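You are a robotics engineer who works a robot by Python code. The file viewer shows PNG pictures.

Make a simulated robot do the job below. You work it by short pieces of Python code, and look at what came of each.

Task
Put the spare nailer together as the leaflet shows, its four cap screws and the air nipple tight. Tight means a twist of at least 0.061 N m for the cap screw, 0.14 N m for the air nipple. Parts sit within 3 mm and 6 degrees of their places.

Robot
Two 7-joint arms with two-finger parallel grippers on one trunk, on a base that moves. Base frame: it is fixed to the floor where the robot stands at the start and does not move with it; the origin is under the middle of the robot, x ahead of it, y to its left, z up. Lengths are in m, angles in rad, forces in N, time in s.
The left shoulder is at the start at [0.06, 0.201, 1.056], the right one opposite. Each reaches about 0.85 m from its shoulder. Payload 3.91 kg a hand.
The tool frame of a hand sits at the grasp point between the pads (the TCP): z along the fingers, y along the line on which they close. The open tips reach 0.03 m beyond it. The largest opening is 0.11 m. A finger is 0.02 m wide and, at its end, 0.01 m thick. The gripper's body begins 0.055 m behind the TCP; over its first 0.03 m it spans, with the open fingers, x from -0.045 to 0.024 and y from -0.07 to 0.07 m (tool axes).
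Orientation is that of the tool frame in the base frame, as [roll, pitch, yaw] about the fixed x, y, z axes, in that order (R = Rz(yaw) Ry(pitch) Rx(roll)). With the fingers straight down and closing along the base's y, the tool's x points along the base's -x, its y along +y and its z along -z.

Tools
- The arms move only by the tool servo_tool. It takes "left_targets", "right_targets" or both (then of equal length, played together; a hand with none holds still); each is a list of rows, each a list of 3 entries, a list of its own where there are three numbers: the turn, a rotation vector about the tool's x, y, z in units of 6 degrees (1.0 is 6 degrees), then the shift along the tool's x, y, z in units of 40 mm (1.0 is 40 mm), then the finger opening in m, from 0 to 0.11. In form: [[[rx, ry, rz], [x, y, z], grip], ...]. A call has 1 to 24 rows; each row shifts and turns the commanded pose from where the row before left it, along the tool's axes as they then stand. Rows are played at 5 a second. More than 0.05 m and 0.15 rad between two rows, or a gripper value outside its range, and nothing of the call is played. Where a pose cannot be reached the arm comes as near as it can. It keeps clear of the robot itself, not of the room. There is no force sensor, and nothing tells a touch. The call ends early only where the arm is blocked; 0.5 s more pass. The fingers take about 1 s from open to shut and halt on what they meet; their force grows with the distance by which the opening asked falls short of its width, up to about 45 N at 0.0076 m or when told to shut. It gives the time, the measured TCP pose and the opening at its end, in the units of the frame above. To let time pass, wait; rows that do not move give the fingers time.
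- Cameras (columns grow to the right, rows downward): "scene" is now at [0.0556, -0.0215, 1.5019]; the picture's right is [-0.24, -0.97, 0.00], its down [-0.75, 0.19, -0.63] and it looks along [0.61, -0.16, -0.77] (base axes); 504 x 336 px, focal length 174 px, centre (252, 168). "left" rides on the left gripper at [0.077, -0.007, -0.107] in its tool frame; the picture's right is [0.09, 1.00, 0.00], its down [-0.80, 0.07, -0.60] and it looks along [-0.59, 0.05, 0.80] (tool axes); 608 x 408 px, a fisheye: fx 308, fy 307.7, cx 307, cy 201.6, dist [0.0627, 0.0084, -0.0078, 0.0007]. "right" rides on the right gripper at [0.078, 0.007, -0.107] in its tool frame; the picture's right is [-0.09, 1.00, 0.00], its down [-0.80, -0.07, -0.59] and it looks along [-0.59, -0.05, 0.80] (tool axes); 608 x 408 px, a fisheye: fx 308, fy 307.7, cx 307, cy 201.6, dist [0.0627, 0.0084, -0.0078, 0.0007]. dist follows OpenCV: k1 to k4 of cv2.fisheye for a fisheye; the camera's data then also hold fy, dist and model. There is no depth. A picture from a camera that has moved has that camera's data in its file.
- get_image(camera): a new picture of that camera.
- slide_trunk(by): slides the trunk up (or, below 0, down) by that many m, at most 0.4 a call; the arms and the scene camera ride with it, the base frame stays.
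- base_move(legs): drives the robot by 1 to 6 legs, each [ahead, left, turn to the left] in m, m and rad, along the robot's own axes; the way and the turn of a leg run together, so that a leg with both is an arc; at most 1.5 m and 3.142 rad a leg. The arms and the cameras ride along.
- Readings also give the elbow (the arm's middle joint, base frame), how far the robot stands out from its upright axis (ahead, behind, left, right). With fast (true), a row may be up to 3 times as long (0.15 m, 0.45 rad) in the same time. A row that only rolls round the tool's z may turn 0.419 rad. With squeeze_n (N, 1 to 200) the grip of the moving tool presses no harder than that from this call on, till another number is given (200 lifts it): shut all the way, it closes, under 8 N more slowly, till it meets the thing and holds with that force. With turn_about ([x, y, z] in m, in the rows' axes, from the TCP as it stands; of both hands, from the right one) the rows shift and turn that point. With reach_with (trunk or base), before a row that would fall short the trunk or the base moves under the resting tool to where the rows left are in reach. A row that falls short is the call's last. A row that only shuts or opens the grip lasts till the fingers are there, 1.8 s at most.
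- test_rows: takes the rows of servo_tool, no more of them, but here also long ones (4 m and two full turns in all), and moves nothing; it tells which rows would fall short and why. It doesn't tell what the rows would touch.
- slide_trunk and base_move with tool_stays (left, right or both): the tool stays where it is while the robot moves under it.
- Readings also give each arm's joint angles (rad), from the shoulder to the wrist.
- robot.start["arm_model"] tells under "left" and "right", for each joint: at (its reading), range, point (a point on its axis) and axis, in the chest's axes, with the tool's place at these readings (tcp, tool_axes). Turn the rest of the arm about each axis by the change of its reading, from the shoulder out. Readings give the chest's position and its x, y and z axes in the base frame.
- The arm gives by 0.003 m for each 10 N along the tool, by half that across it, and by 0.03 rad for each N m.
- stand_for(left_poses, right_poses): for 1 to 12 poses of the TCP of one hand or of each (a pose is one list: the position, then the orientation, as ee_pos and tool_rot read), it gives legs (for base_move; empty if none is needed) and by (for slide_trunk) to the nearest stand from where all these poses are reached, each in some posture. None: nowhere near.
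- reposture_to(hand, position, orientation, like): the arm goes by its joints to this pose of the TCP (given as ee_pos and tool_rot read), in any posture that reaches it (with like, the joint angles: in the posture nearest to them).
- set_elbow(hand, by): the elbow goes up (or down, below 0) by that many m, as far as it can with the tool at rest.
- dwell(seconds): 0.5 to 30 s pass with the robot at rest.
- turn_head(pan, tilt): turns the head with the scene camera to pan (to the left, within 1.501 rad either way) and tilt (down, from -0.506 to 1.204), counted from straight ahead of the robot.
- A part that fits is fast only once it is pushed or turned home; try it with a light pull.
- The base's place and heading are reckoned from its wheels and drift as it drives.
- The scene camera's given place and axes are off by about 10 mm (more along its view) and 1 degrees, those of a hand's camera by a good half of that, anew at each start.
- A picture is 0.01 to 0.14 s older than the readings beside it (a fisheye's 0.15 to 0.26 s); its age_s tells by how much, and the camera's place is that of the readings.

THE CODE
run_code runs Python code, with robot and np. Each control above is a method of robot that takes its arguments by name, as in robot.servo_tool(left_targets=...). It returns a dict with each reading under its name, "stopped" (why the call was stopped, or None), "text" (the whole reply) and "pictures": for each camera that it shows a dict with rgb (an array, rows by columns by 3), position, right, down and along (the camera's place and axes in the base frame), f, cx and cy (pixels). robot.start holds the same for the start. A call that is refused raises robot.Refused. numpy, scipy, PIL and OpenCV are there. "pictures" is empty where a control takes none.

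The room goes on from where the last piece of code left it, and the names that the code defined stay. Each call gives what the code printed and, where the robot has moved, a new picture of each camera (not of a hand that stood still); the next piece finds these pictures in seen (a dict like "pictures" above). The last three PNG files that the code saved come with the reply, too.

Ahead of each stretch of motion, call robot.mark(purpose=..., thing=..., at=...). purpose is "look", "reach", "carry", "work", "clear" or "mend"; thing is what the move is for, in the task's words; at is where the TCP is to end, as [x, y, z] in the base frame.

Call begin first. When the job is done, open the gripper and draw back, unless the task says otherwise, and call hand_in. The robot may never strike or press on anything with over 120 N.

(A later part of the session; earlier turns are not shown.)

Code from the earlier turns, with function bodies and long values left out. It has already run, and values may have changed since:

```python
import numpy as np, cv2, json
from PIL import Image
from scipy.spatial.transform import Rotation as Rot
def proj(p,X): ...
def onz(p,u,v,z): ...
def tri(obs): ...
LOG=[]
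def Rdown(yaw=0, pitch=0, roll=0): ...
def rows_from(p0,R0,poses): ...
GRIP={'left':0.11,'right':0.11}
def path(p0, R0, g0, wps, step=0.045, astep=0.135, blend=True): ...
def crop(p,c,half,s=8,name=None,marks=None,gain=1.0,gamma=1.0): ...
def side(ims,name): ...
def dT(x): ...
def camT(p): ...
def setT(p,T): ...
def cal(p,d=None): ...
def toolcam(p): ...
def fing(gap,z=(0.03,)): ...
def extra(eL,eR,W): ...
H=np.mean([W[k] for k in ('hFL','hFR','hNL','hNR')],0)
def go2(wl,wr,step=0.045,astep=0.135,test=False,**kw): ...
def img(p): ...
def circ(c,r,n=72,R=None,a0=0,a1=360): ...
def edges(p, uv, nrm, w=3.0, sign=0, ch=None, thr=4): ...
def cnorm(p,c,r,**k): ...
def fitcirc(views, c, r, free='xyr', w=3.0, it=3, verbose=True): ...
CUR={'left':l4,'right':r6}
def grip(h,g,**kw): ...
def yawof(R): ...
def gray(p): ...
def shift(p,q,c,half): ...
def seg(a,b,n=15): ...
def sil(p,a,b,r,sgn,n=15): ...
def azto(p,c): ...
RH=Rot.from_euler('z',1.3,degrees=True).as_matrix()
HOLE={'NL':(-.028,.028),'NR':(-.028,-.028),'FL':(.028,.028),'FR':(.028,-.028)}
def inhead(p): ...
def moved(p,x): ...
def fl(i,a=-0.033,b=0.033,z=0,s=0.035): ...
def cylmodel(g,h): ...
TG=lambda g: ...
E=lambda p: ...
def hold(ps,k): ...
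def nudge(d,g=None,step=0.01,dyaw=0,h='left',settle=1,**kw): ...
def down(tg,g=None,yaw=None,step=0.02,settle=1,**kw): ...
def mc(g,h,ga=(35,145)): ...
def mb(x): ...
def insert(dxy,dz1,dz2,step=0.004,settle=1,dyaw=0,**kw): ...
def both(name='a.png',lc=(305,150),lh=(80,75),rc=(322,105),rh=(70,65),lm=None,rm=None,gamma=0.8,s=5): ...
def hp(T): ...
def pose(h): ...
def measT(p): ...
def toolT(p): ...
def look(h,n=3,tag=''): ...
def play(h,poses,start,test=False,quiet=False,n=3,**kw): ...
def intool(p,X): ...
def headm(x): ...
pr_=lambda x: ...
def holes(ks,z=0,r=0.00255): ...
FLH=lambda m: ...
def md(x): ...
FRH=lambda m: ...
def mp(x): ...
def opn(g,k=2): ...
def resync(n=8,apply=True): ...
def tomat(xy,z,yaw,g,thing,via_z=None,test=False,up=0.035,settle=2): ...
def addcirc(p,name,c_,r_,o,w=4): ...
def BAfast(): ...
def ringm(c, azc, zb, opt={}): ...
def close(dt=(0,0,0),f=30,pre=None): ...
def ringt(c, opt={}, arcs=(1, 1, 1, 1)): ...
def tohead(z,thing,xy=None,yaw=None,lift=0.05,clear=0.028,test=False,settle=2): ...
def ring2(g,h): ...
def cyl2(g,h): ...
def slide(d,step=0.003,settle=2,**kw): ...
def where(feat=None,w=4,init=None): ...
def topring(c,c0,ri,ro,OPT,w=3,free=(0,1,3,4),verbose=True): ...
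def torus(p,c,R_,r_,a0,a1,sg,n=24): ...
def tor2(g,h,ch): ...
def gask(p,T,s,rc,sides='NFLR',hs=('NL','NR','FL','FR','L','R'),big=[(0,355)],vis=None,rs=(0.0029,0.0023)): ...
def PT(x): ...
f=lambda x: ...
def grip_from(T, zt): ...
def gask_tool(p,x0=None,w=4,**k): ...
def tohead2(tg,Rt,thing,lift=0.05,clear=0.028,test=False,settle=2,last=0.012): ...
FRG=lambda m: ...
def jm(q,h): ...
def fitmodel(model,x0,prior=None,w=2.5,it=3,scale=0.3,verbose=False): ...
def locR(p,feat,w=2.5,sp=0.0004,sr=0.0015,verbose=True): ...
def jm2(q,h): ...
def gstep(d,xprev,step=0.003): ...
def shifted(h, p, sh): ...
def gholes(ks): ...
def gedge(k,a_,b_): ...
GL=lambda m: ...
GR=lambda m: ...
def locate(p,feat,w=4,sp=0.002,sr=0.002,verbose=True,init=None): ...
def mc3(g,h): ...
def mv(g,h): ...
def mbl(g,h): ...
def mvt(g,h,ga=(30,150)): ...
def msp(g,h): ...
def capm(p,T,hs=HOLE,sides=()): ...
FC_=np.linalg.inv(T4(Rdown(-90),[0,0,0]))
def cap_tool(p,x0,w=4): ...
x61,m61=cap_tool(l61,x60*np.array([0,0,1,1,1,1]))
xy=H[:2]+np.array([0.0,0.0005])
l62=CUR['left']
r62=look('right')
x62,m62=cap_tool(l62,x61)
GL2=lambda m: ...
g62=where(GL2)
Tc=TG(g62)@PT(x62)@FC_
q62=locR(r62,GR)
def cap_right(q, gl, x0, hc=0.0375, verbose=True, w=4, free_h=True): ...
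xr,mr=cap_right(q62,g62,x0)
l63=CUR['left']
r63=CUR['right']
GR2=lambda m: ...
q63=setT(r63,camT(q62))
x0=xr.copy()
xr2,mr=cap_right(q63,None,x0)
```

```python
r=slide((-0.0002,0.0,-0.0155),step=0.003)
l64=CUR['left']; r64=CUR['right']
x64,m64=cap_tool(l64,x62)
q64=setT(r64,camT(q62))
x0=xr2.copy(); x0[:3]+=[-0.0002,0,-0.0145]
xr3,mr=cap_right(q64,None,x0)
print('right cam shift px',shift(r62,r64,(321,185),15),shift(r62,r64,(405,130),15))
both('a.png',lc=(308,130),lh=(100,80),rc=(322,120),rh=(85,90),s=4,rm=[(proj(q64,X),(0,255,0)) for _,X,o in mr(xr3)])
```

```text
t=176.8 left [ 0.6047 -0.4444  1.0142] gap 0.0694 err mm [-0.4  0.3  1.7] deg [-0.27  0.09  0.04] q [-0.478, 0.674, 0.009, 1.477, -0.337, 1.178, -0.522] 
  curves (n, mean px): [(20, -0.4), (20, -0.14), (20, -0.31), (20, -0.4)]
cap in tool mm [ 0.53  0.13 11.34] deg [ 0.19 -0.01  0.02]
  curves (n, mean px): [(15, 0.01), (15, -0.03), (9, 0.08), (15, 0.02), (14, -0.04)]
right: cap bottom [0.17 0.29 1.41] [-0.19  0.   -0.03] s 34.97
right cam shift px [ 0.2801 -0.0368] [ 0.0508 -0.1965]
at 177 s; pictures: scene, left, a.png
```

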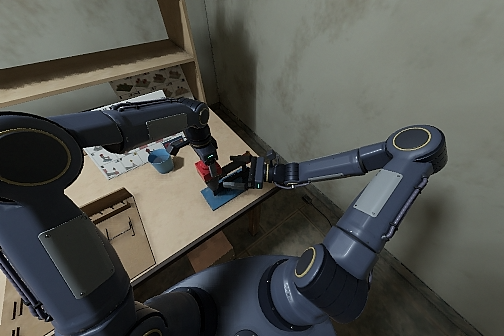

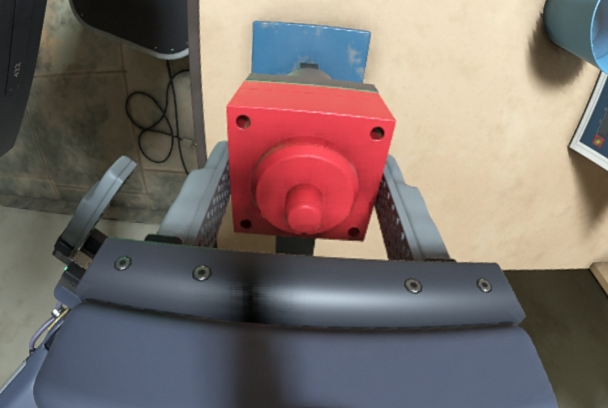

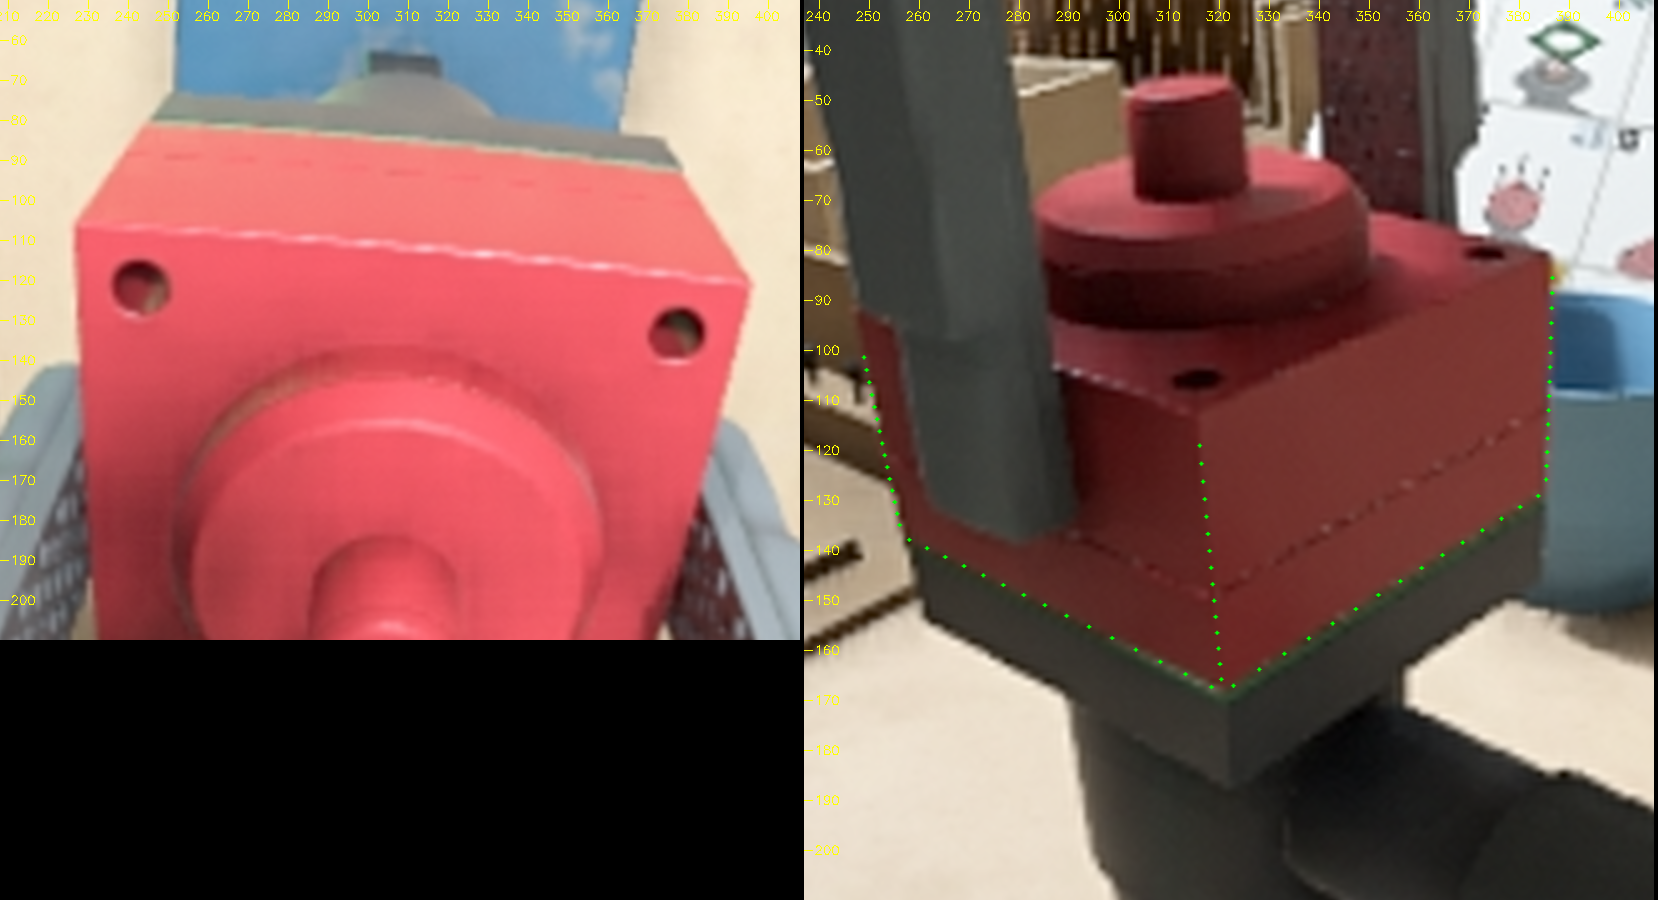

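```python
S0=np.array([0.78,-0.042,0.82])
cands=[]
for p in LOG:
    if p['cam']!='left': continue
    try: c=cal(p)
    except Exception as e: continue
    uv=proj(c,S0); d=np.linalg.norm(c['position']-S0)
    if 30<uv[0]<580 and 20<uv[1]<270 and d<0.36: cands.append((p['id'],np.round(uv).tolist(),round(d,3),np.round(c['position'],3).tolist()))
for c in cands: print(c)
```

```text
(12, [166.0, 176.0], np.float64(0.275), [0.688, 0.112, 1.029])
(14, [148.0, 211.0], np.float64(0.239), [0.688, 0.109, 0.981])
(15, [149.0, 212.0], np.float64(0.241), [0.686, 0.109, 0.982])
(28, [549.0, 246.0], np.float64(0.305), [0.555, 0.097, 0.973])
(40, [106.0, 196.0], np.float64(0.336), [0.686, 0.197, 1.038])
(41, [82.0, 219.0], np.float64(0.316), [0.689, 0.201, 1.0])
(42, [82.0, 219.0], np.float64(0.316), [0.689, 0.201, 1.0])
(43, [82.0, 218.0], np.float64(0.316), [0.689, 0.201, 1.0])
(114, [397.0, 192.0], np.float64(0.193), [0.663, -0.066, 0.972])
(116, [416.0, 228.0], np.float64(0.162), [0.668, -0.069, 0.933])
(117, [413.0, 233.0], np.float64(0.162), [0.666, -0.067, 0.932])
(126, [575.0, 174.0], np.float64(0.291), [0.557, 0.034, 0.99])
at 177 s; pictures: none, as the robot has not moved
```

```python
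ims=[]
for i,hh in ((114,(70,130)),(117,(70,130)),(14,(70,60))):
    p=LOG[i]; c=cal(p); uv=proj(c,S0)
    ims.append(crop(p,(uv[0],uv[1]-(40 if i>100 else 0)),hh,4,gamma=0.7))
side(ims,'a.png')
Image.fromarray(LOG[114]['rgb']).save('b.png')
```

```text
at 177 s; pictures: a.png, b.png
```

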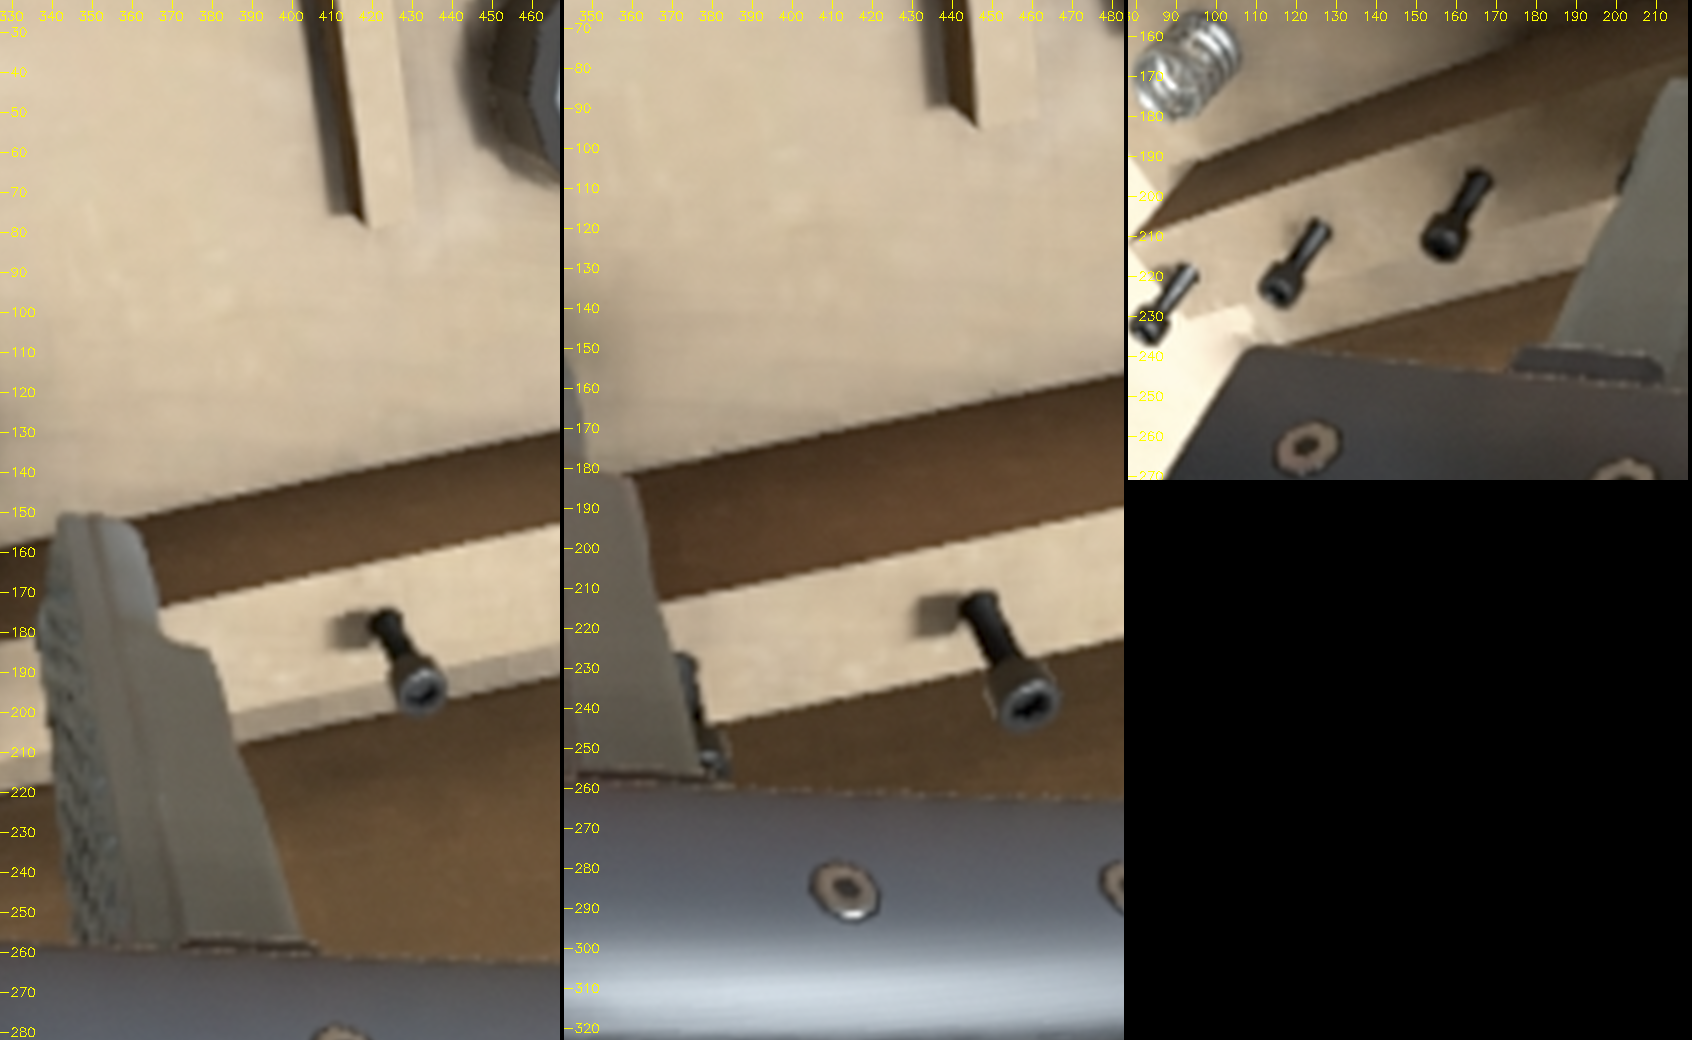

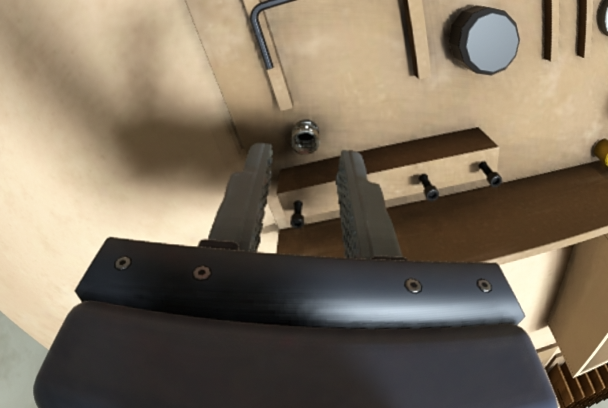

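```python
ims=[crop(LOG[114],(297,213),22,10,gamma=0.6),crop(LOG[114],(428,187),22,10,gamma=0.6),crop(LOG[114],(489,174),22,10,gamma=0.6)]
ims2=[crop(LOG[14],(88,228),22,10,gamma=0.6),crop(LOG[14],(121,217),22,10,gamma=0.6),crop(LOG[14],(161,205),22,10,gamma=0.6)]
Image.fromarray(np.vstack([np.hstack(ims),np.hstack(ims2)])).save('a.png')
crop(LOG[117],(453,228),24,16,'b.png',gamma=0.55); None
```

```text
at 177 s; pictures: a.png, b.png
```

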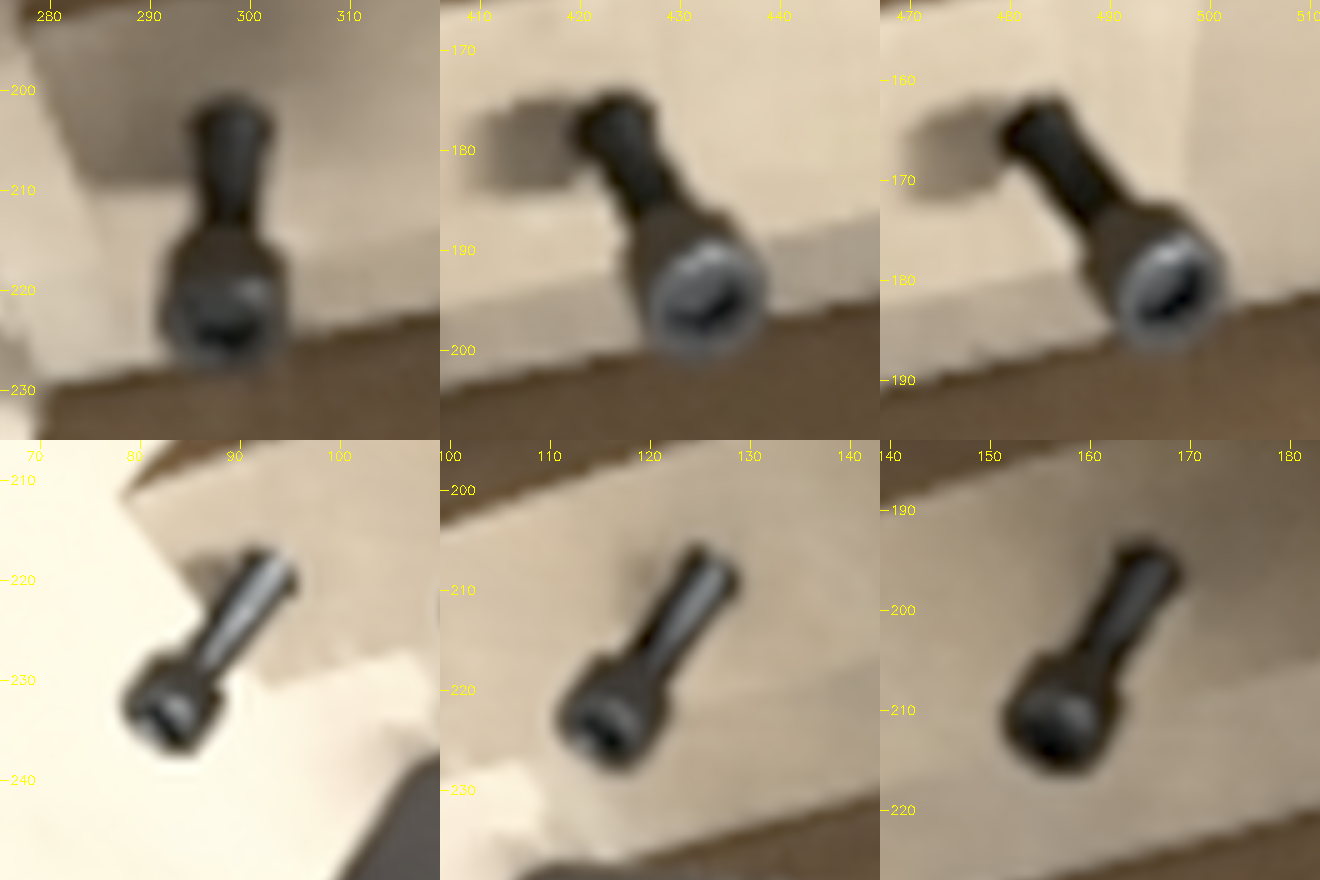

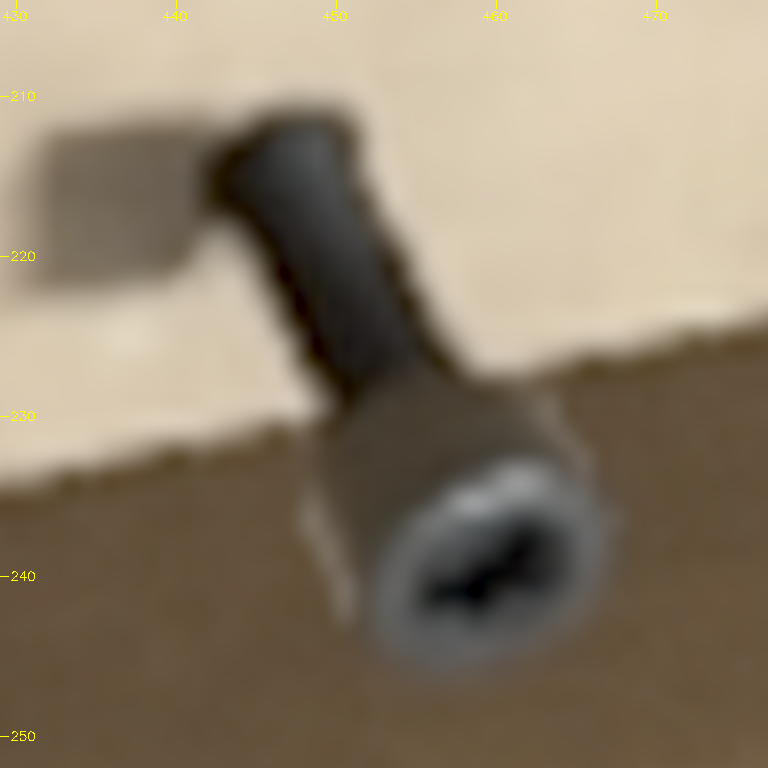

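```python
c114,c117,c14=cal(LOG[114]),cal(LOG[117]),cal(LOG[14])
print('s1 top',tri([(c114,297.4,222.6),(c14,82.3,233.3)]),'base',tri([(c114,298.2,204),(c14,92.8,219)]))
print('s3 top',tri([(c114,432.6,194.6),(c117,459.6,239.3),(c14,156.7,212)]),'base',tri([(c114,423.6,177.8),(c117,446.8,214.6),(c14,165.6,195.8)]))
X3=tri([(c114,432.6,194.6),(c117,459.6,239.3),(c14,156.7,212)])[0]; B3=tri([(c114,423.6,177.8),(c117,446.8,214.6),(c14,165.6,195.8)])[0]
print('s2',onz(c14,115.3,224.2,X3[2]),onz(c14,126,208,B3[2]))
print('s4',onz(c114,495.8,181.0,X3[2]),onz(c114,482.8,165,B3[2]))
d=np.linalg.norm(c117['position']-X3); 
a=onz(c117,452.4,243.3,X3[2]); b=onz(c117,466.6,236,X3[2]); print('head d',np.linalg.norm(a-b))
mk=[(proj(c117,circ(X3,0.004,36)),(0,255,0)),(proj(c117,circ(X3-[0,0,0.005],0.004,36)),(255,0,255)),(proj(c117,circ(B3,0.0025,36)),(0,255,0))]+[(proj(c117,sil(c117,B3,X3,0.002,s_)),(255,255,0)) for s_ in (1,-1)]
crop(LOG[117],(453,228),24,16,'b.png',gamma=0.55,marks=mk); None
```

```text
s1 top (array([ 0.7757, -0.1037,  0.8341]), [0.0009, 0.0009]) base (array([ 0.7756, -0.1037,  0.8164]), [0.0008, 0.0008])
s3 top (array([ 0.7751, -0.023 ,  0.8345]), [0.0008, 0.0004, 0.0008]) base (array([ 0.7748, -0.0232,  0.8167]), [0.001, 0.0003, 0.0009])
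s2 [ 0.7747 -0.0629  0.8345] [ 0.774  -0.0621  0.8167]
s4 [0.7757 0.0166 0.8345] [0.7754 0.0164 0.8167]
head d 0.007538861873808042
at 177 s; pictures: b.png
```

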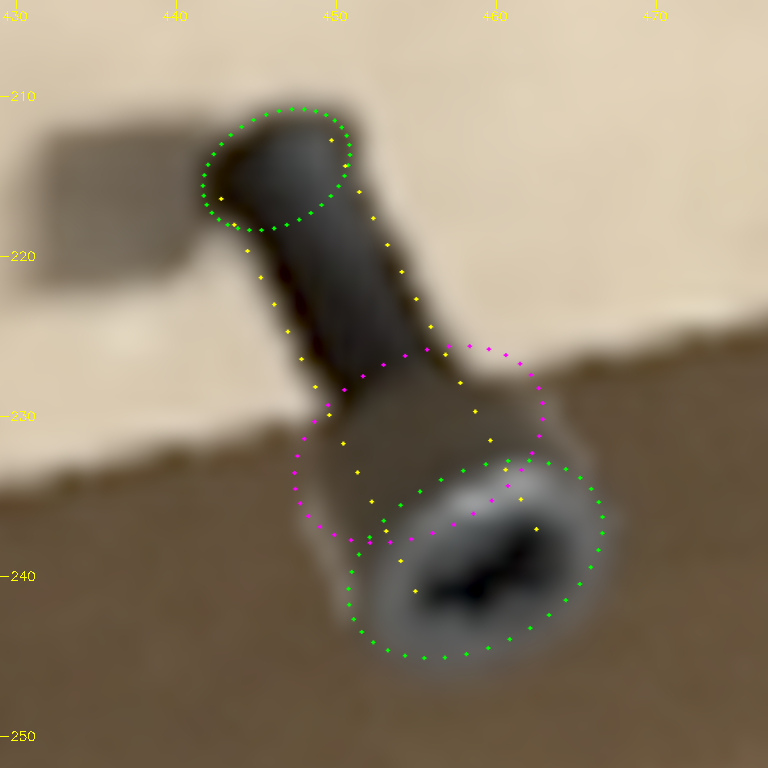

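```python
SCR=[np.array(v) for v in ([0.7756,-0.1037,0.8343],[0.7754,-0.0634,0.8343],[0.7752,-0.0232,0.8343],[0.7754,0.0166,0.8343])]
Tb=PT(xr3[:6]); tf=lambda X:np.array(X)@Tb[:3,:3].T+Tb[:3,3]
# cap top height from right camera
def m(x):
    s=0.03497; h=x[0]
    return [(q64,tf(fl('R',-0.033,0.033,h,s)),{}),(q64,tf(fl('F',-0.033,-0.005,h,s)),{}),(q64,tf(circ([-0.028,-0.028,h],0.0028,20)),{}),(q64,tf(circ([0.028,-0.028,h],0.0028,20)),{})]
hc=fitmodel(m,[0.038],w=3,verbose=True)[0]; print('cap height',hc,'top z',hc+xr3[2])
ZT=hc+xr3[2]
mk=[(proj(q64,tf(circ([0,0,hc],0.023,60))),(0,255,0)),(proj(q64,tf(circ([0,0,hc+0.008],0.023,60))),(255,255,0)),(proj(q64,tf(circ([0,0,hc+0.012],0.020,60))),(0,255,255)),(proj(q64,tf(circ([0,0,hc+0.012],0.008,30))),(255,0,255)),(proj(q64,tf(circ([0,0,hc+0.027],0.008,30))),(255,0,255))]
zt=ZT+0.01134-0.0318
for z in (zt,zt+0.01):
    mk.append((proj(q64,np.vstack([seg([-0.035,-0.01,z],[-0.045,-0.01,z],8),seg([-0.045,-0.01,z],[-0.045,0.01,z],12),seg([-0.045,0.01,z],[-0.035,0.01,z],8)])),(0,255,0)))
crop(r64,(305,95),(62,58),9,'a.png',marks=mk,gamma=0.55); None
```

```text
curves (n, mean px): [(13, -0.28), (15, -0.08), (20, 0.15), (11, 0.08)]
cap height 0.03797018205141684 top z 0.03938116147671947
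at 177 s; pictures: a.png
```

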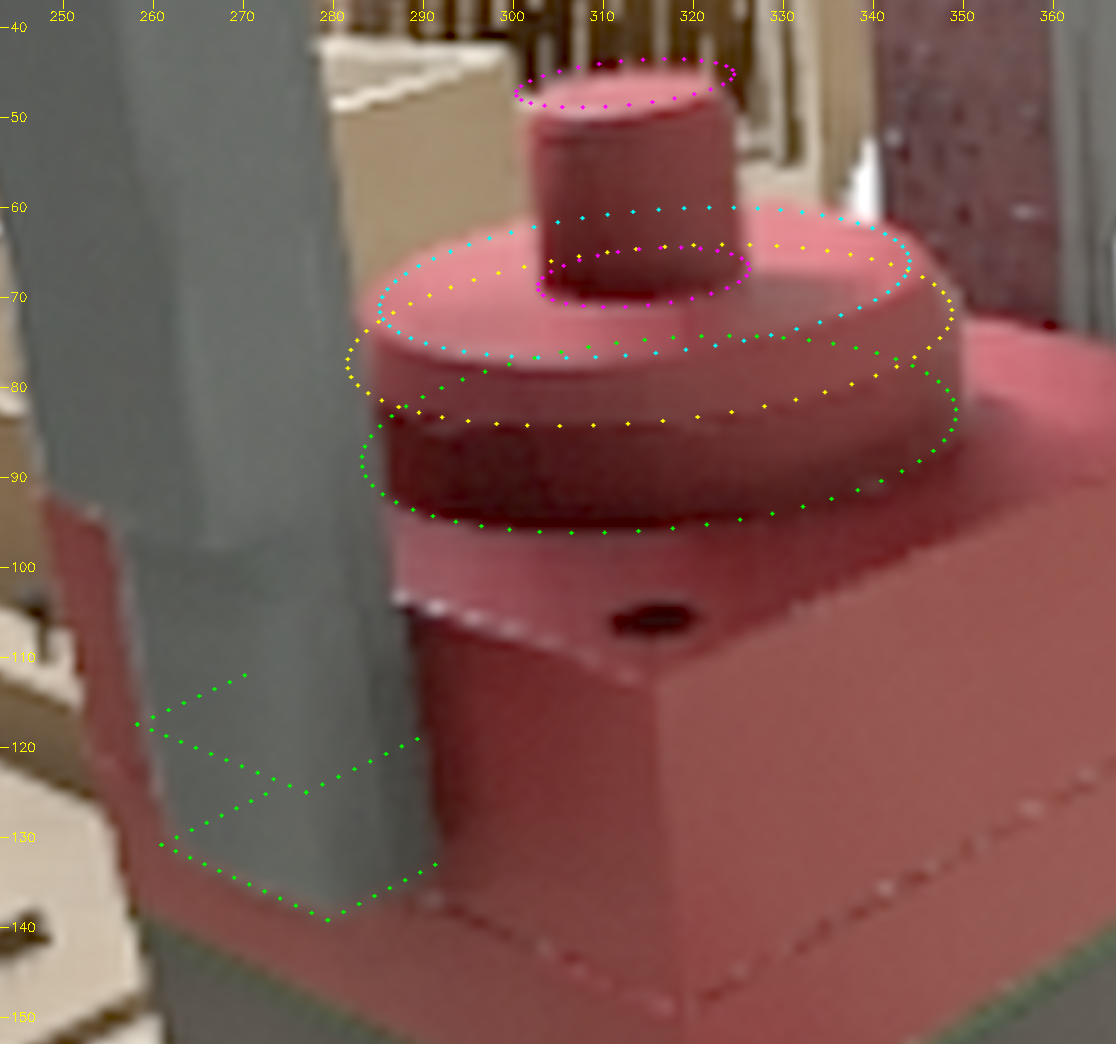

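```python
p,R=pose('left')
robot.mark(purpose='work',thing='red cap',at=[float(v) for v in p+[0,0,-0.002]])
r=play('left',[(p+[0,0,-0.002],R,0.0),(p+[0,0,-0.002],R,0.0),(p,R,0.0)],(p,R),quiet=True)
robot.mark(purpose='clear',thing='red cap',at=[float(v) for v in p+[0,0,0.045]])
r=opn(0.084,2)
ZG=0.8343-0.0040+0.0318
r=tomat(SCR[0],ZG+0.014,0,0.022,'cap screw',via_z=0.94,up=0.045)
l65=CUR['left']; r65=look('right')
c=cal(l65)
both('a.png',lc=(308,170),lh=(100,70),rc=(322,110),rh=(85,80),s=4,lm=[(proj(c,circ(s_,0.0038,24)),(0,255,0)) for s_ in SCR])
```

```text
t=178.6 left [ 0.6055 -0.4445  1.0132] gap 0.0843 err mm [0.4 0.1 0.7] deg [-0.17  0.06  0.03] q [-0.476, 0.674, 0.007, 1.477, -0.337, 1.176, -0.524] 
t=183.2 left [ 0.7716 -0.1041  0.8772] gap 0.0218 err mm [-4.  -0.4  1.1] deg [-0.06  0.08  0.23] q [0.129, 0.735, -0.412, 1.426, -0.058, 0.876, -0.003]
at 183 s; pictures: scene, left, a.png
```

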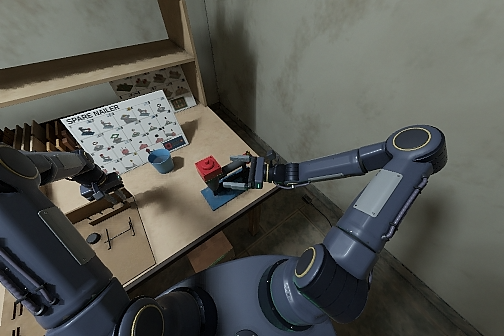

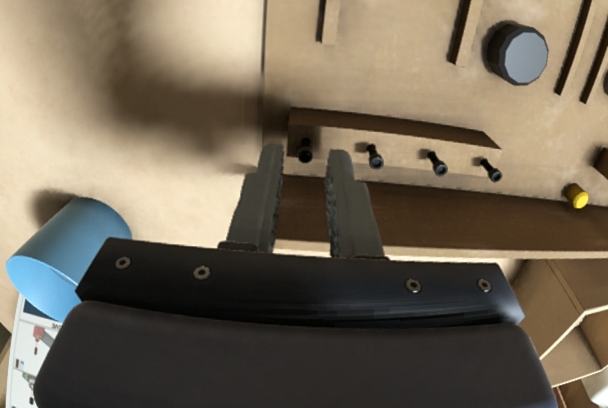

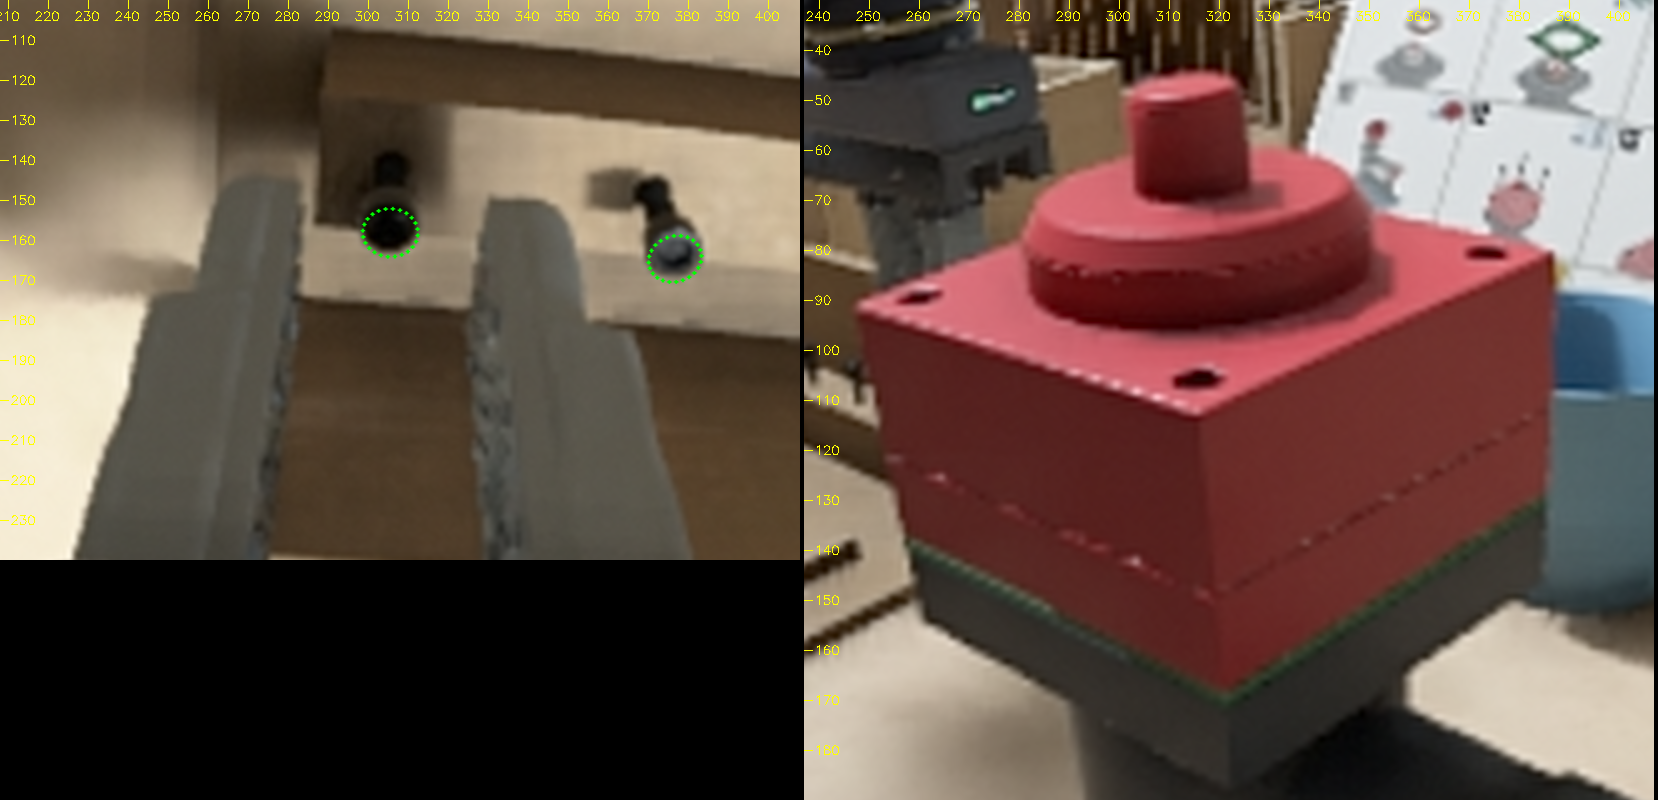

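```python
ims=[crop(l65,c_,20,10,gamma=0.5) for c_ in ((305,152),(374,156),(437,163),(490,170))]
side(ims,'a.png')
print(measT(l65)[:3,3], l65['C'][:3,3], toolT(l65)[:3,3])
```

```text
[ 0.7716 -0.1041  0.8772] [ 0.7756 -0.1037  0.8761] [ 0.7716 -0.1041  0.8772]
at 183 s; pictures: a.png
```

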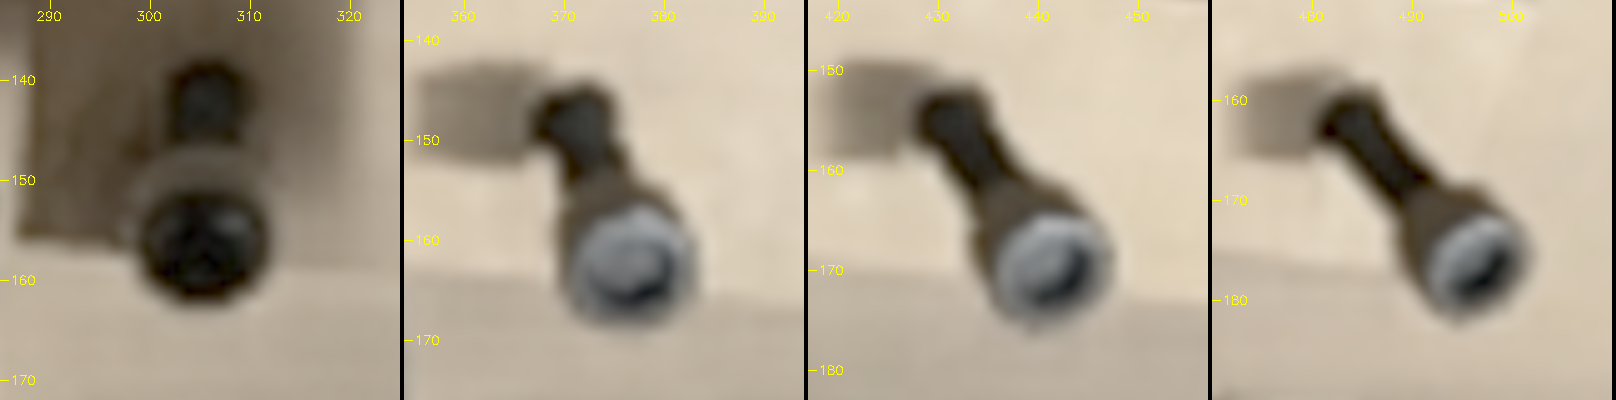

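```python
t=toolcam(l65)
tops=[(305.3,156.6),(376.8,162.7),(441.4,169.7),(496.7,176.7)]
bases=[(305.7,141.6),(371.2,147.8),(431.3,154.8),(483.8,161.7)]
for z in (0.041,0.043,0.045):
    P=np.array([onz(t,u,v,z) for u,v in tops]); B=np.array([onz(t,u,v,z+0.0178) for u,v in bases])
    print(z,np.round(P[:,:2]*1e3,2).tolist(),np.round(np.diff(P[:,1])*1e3,2)); print('   ',np.round(B[:,:2]*1e3,2).tolist(),np.round(np.diff(B[:,1])*1e3,2))
def screwm(p,x,hd=0.0048):
    # x: top centre(3), r  (tool frame: z grows downward)
    c=x[:3]; r=x[3]; b=c+[0,0,hd]; v=p['position']-c; a=np.degrees(np.arctan2(v[1],v[0]))
    return [(p,circ(c,r,14,a0=a+110,a1=a+250),dict(ctr=c,sign=1)),(p,sil(p,c,b,r,1,5),dict(ctr=c+[0,0,hd/2],sign=1)),(p,sil(p,c,b,r,-1,5),dict(ctr=c+[0,0,hd/2],sign=1))]
mk=[]
for u,v in tops:
    P=onz(t,u,v,0.043)
    x=fitmodel(lambda x:screwm(t,np.r_[x[:2],0.043,x[2]]),np.r_[P[:2],0.0038],w=2); print(np.round(x*1e3,2))
```

```text
0.041 [[-2.0, 0.13], [-1.67, 39.9], [-1.58, 79.6], [-1.58, 119.51]] [39.77 39.7  39.91]
    [[-1.65, 0.1], [-1.59, 39.7], [-1.53, 79.26], [-1.29, 118.84]] [39.6  39.55 39.59]
0.043 [[-3.1, 0.2], [-2.77, 40.51], [-2.67, 80.76], [-2.67, 121.21]] [40.31 40.24 40.45]
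    [[-2.63, 0.16], [-2.56, 40.25], [-2.5, 80.28], [-2.26, 120.35]] [40.08 40.03 40.07]
0.045 [[-4.2, 0.27], [-3.86, 41.13], [-3.77, 81.91], [-3.76, 122.9]] [40.85 40.78 41.  ]
    [[-3.61, 0.23], [-3.54, 40.79], [-3.48, 81.3], [-3.23, 121.85]] [40.56 40.51 40.55]
[-3.53  0.34  3.68]
[-2.92 40.42  4.02]
[-2.81 80.74  4.  ]
[ -2.83 121.08   3.92]
at 183 s; pictures: none, as the robot has not moved
```

```python
p,R=pose('left')
tg=p+R@np.array([-0.0016,0.0002,0.0143])
robot.mark(purpose='reach',thing='cap screw',at=[float(v) for v in tg])
r=down(tg,g=0.016,step=0.006,settle=2)
l66=CUR['left']
crop(l66,(390,175),(130,45),6,'a.png',gamma=0.5); None
```

```text
t=184.4 left [ 0.7747 -0.1044  0.8603] gap 0.0168 err mm [-2.5 -0.9 -1.5] deg [-0.02  0.14  0.14] q [0.147, 0.768, -0.405, 1.417, -0.051, 0.85, -0.009]
at 184 s; pictures: scene, left, a.png
```

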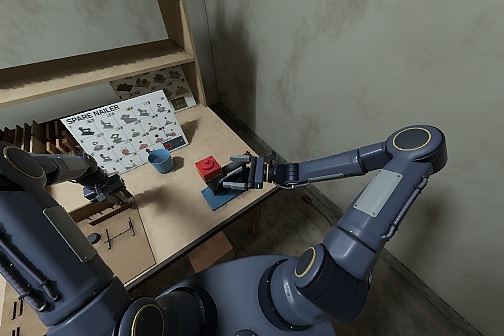

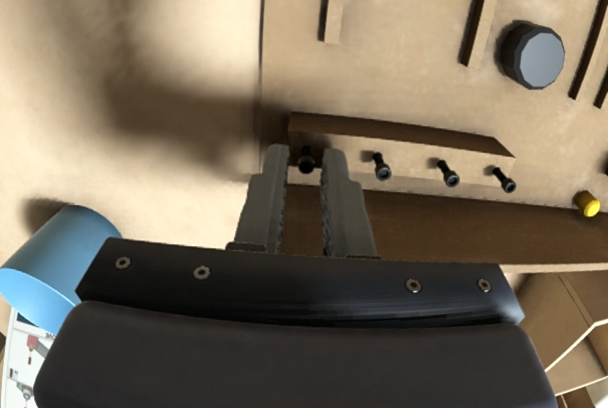

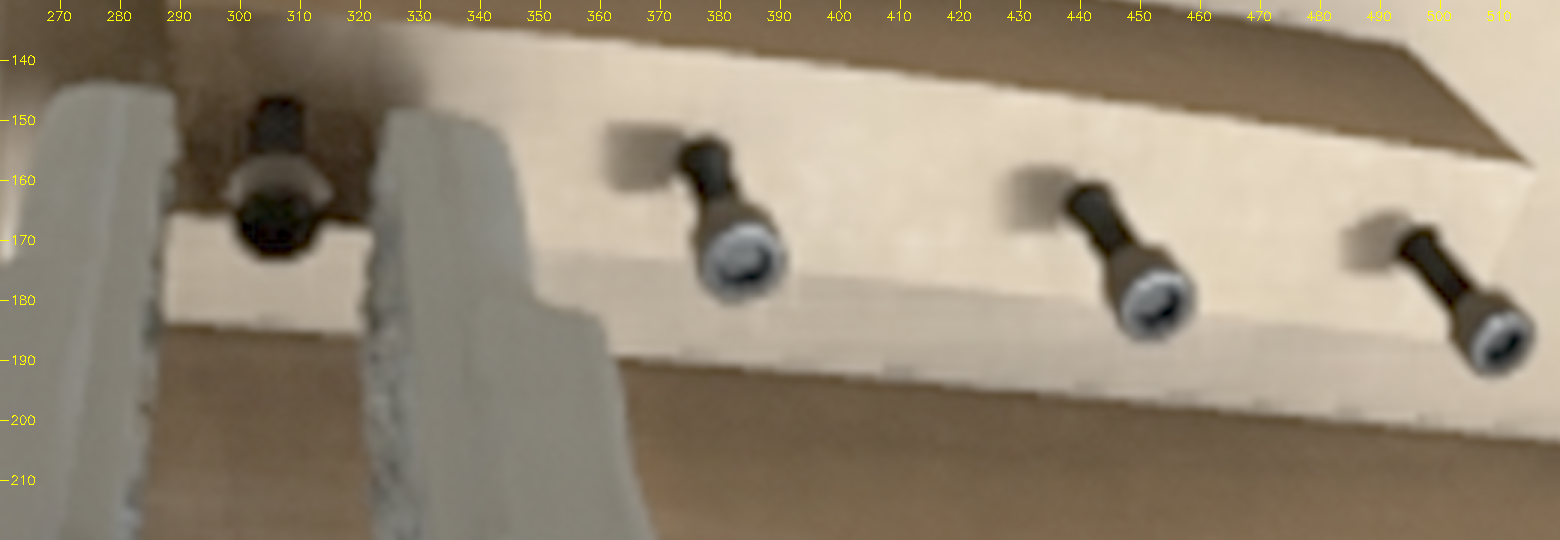

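```python
t=toolcam(l66)
tops=[(306.1,166.6),(383.9,173.6),(452.2,180.6),(509.6,187.0)]
bases=[(306.3,149.7),(377.3,156.6),(441.3,163.6),(496.2,170.6)]
def fitheads(t,tops,z):
    out=[]
    for u,v in tops:
        P=onz(t,u,v,z); x=fitmodel(lambda x:screwm(t,np.r_[x[:2],z,x[2]]),np.r_[P[:2],0.0038],w=2); out.append(x)
    return np.array(out)
for z in (0.027,0.028,0.029):
    P=np.array([onz(t,u,v,z) for u,v in tops]); B=np.array([onz(t,u,v,z+0.0178) for u,v in bases])
    print(z,np.round(P[:,:2]*1e3,2).tolist(),np.round(np.diff(P[:,1])*1e3,2)); print('   ',np.round(B[:,:2]*1e3,2).tolist(),np.round(np.diff(B[:,1])*1e3,2))
print(np.round(fitheads(t,tops,0.028)*1e3,2))
mk=[(proj(t,np.array([[0.01,s_*0.0084,0.0318],[-0.01,s_*0.0084,0.0318],[0,s_*0.0084,0.0318],[0.01,s_*0.0184,0.0318]])),(0,255,0)) for s_ in (1,-1)]+[(proj(t,circ([0,0,0.028],0.0038,30)),(255,0,255))]
crop(l66,(306,165),(45,35),12,'a.png',gamma=0.5,marks=mk); None
```

```text
0.027 [[0.03, 0.54], [0.05, 40.75], [0.16, 80.38], [0.42, 120.22]] [40.21 39.63 39.83]
    [[0.28, 0.43], [0.18, 40.5], [0.41, 80.29], [0.64, 120.21]] [40.07 39.79 39.92]
0.028 [[-0.56, 0.58], [-0.54, 41.1], [-0.44, 81.02], [-0.17, 121.16]] [40.52 39.92 40.13]
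    [[-0.24, 0.47], [-0.34, 40.8], [-0.11, 80.85], [0.12, 121.04]] [40.33 40.05 40.19]
0.029 [[-1.15, 0.63], [-1.14, 41.44], [-1.03, 81.67], [-0.76, 122.1]] [40.82 40.22 40.43]
    [[-0.76, 0.5], [-0.87, 41.1], [-0.63, 81.42], [-0.39, 121.87]] [40.6  40.32 40.45]
[[ -1.3    0.78   3.68]
 [ -0.78  41.09   4.03]
 [ -0.68  81.53   3.97]
 [ -0.57 121.99   3.94]]
at 184 s; pictures: a.png
```

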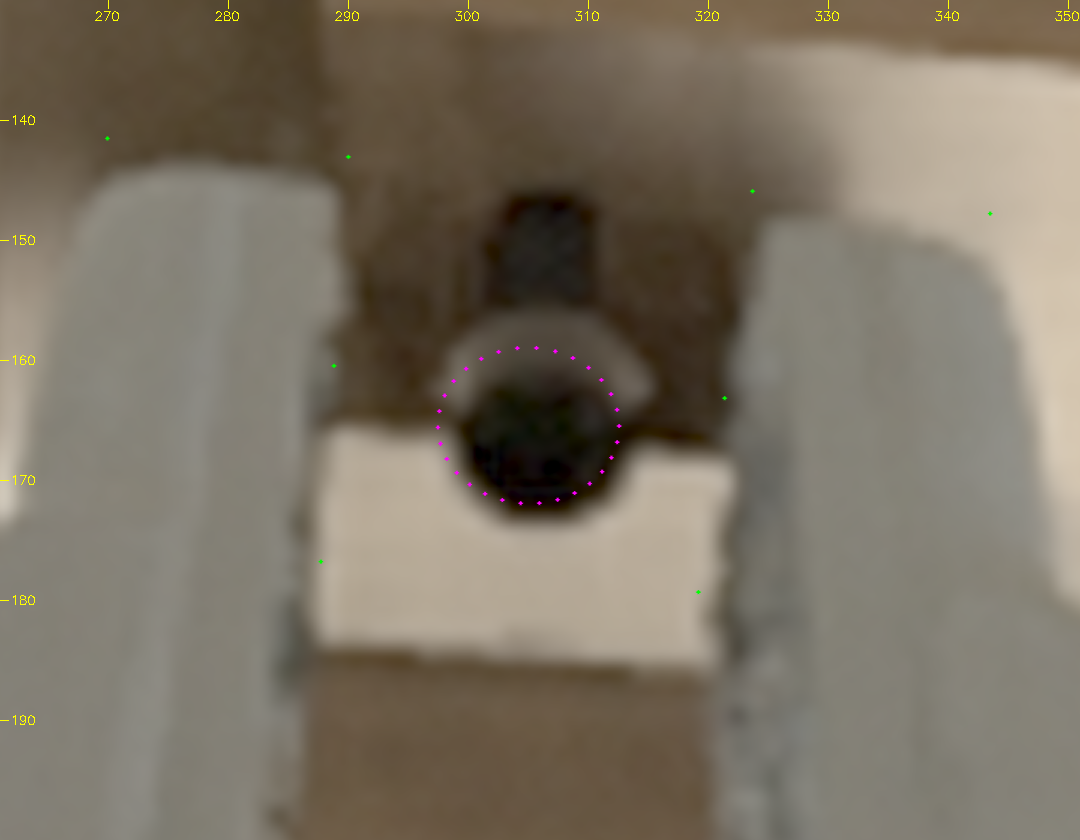

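```python
r=close((-0.0002,0.0005,0),35)
l67=CUR['left']
CO=np.array([0.0002,0.0002])  # cap offset on the head
def holeW(k,z=0): return H+RH@np.r_[np.array(HOLE[k])+CO,ZT+z]
def screwpath(k,yaw,z,lift=0.040,clear=0.024,off=(0,0)):
    p,R=pose('left'); g=GRIP['left']; y0=yawof(R); xy=holeW(k)[:2]+np.array(off); d=xy-p[:2]; d/=np.linalg.norm(d)
    wps=[(p+[0,0,lift],R,g,0.014),(np.r_[p[:2]+d*0.04,p[2]+lift+0.05],Rdown(y0+0.12*(yaw-y0)),g),(np.r_[xy-d*0.12,z+clear+0.005],Rdown(y0+0.75*(yaw-y0)),g),(np.r_[xy-d*0.008,z+clear-0.004],Rdown(yaw),g,0.035),(np.r_[xy,z],Rdown(yaw),g,0.012)]
    return hold(path(p,R,g,wps),2),(p,R)
for yaw in (100,110):
    ps,st=screwpath('NL',yaw,1.085); print(len(ps)); 
    rows=rows_from(st[0],st[1],ps); print(robot.test_rows(left_targets=rows[:24])['text'])
crop(l67,(306,165),(45,35),12,'a.png',gamma=0.5); None
```

```text
t=185.7 left [ 0.7743 -0.1027  0.8609] gap 0.0068 err mm [-3.1  0.3 -0.9] deg [-0.04  0.3   0.17] q [0.148, 0.77, -0.405, 1.414, -0.051, 0.853, -0.009] 
21
every row is in reach
23
every row is in reach
at 186 s; pictures: scene, left, a.png
```

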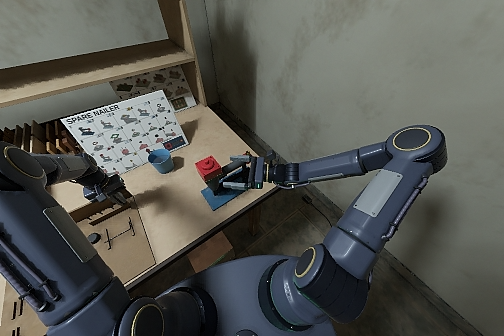

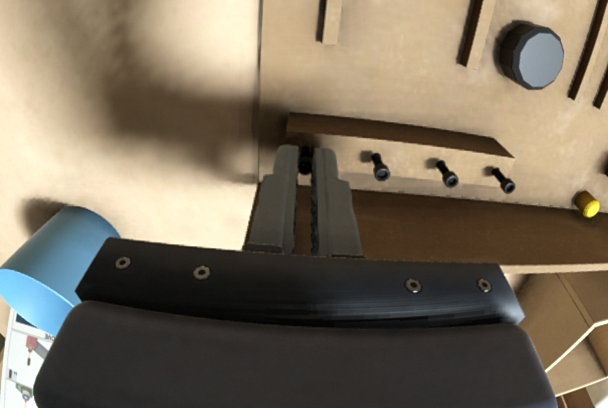

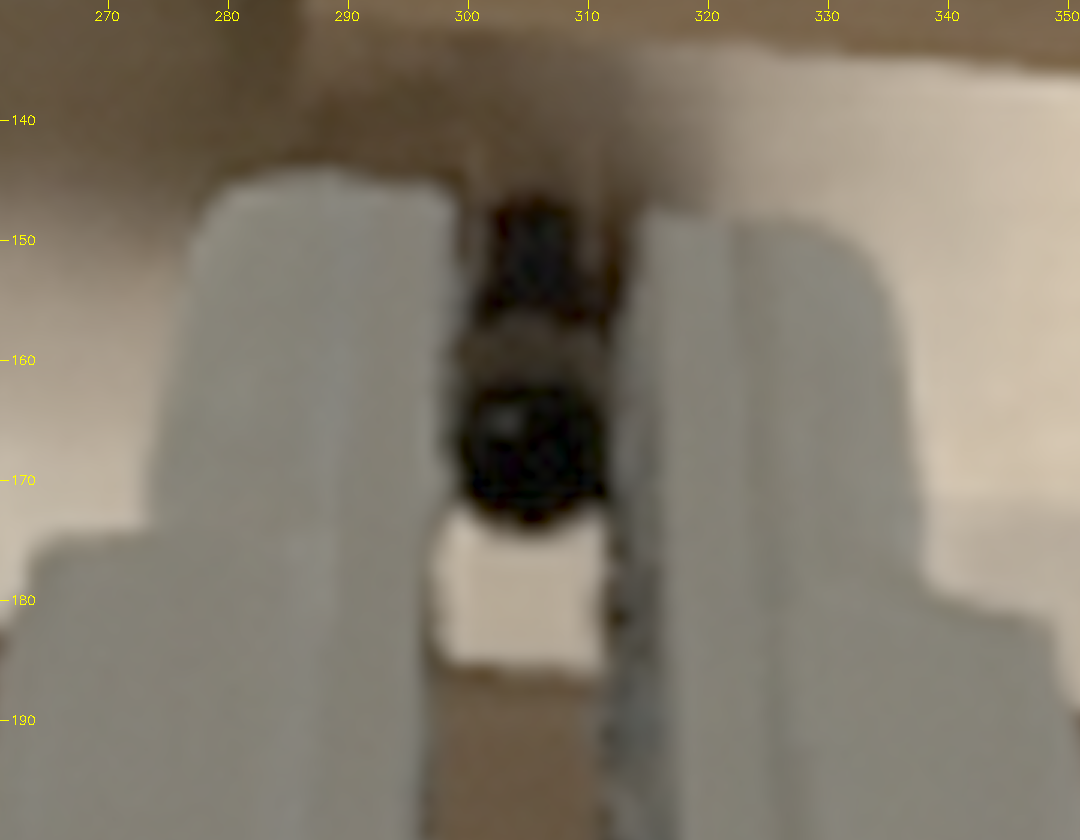

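```python
ps,st=screwpath('NL',100,1.086)
robot.mark(purpose='carry',thing='cap screw',at=[float(v) for v in holeW('NL',0.034)])
r=play('left',ps,st)
l68=CUR['left']; r68=look('right')
c=cal(l68)
both('a.png',lc=(305,140),lh=(90,80),rc=(300,70),rh=(75,70),s=5,lm=[(proj(c,circ(holeW(k),0.0028,16)),(0,255,0)) for k in HOLE])
```

```text
t=190.7 left [ 0.5765 -0.4185  1.0865] gap 0.0068 err mm [-0.9 -1.3  0.5] deg [-0.26  0.09  0.21] q [-1.028, 0.599, -0.731, 1.499, 0.066, 1.3, 2.475]
at 191 s; pictures: scene, left, a.png
```

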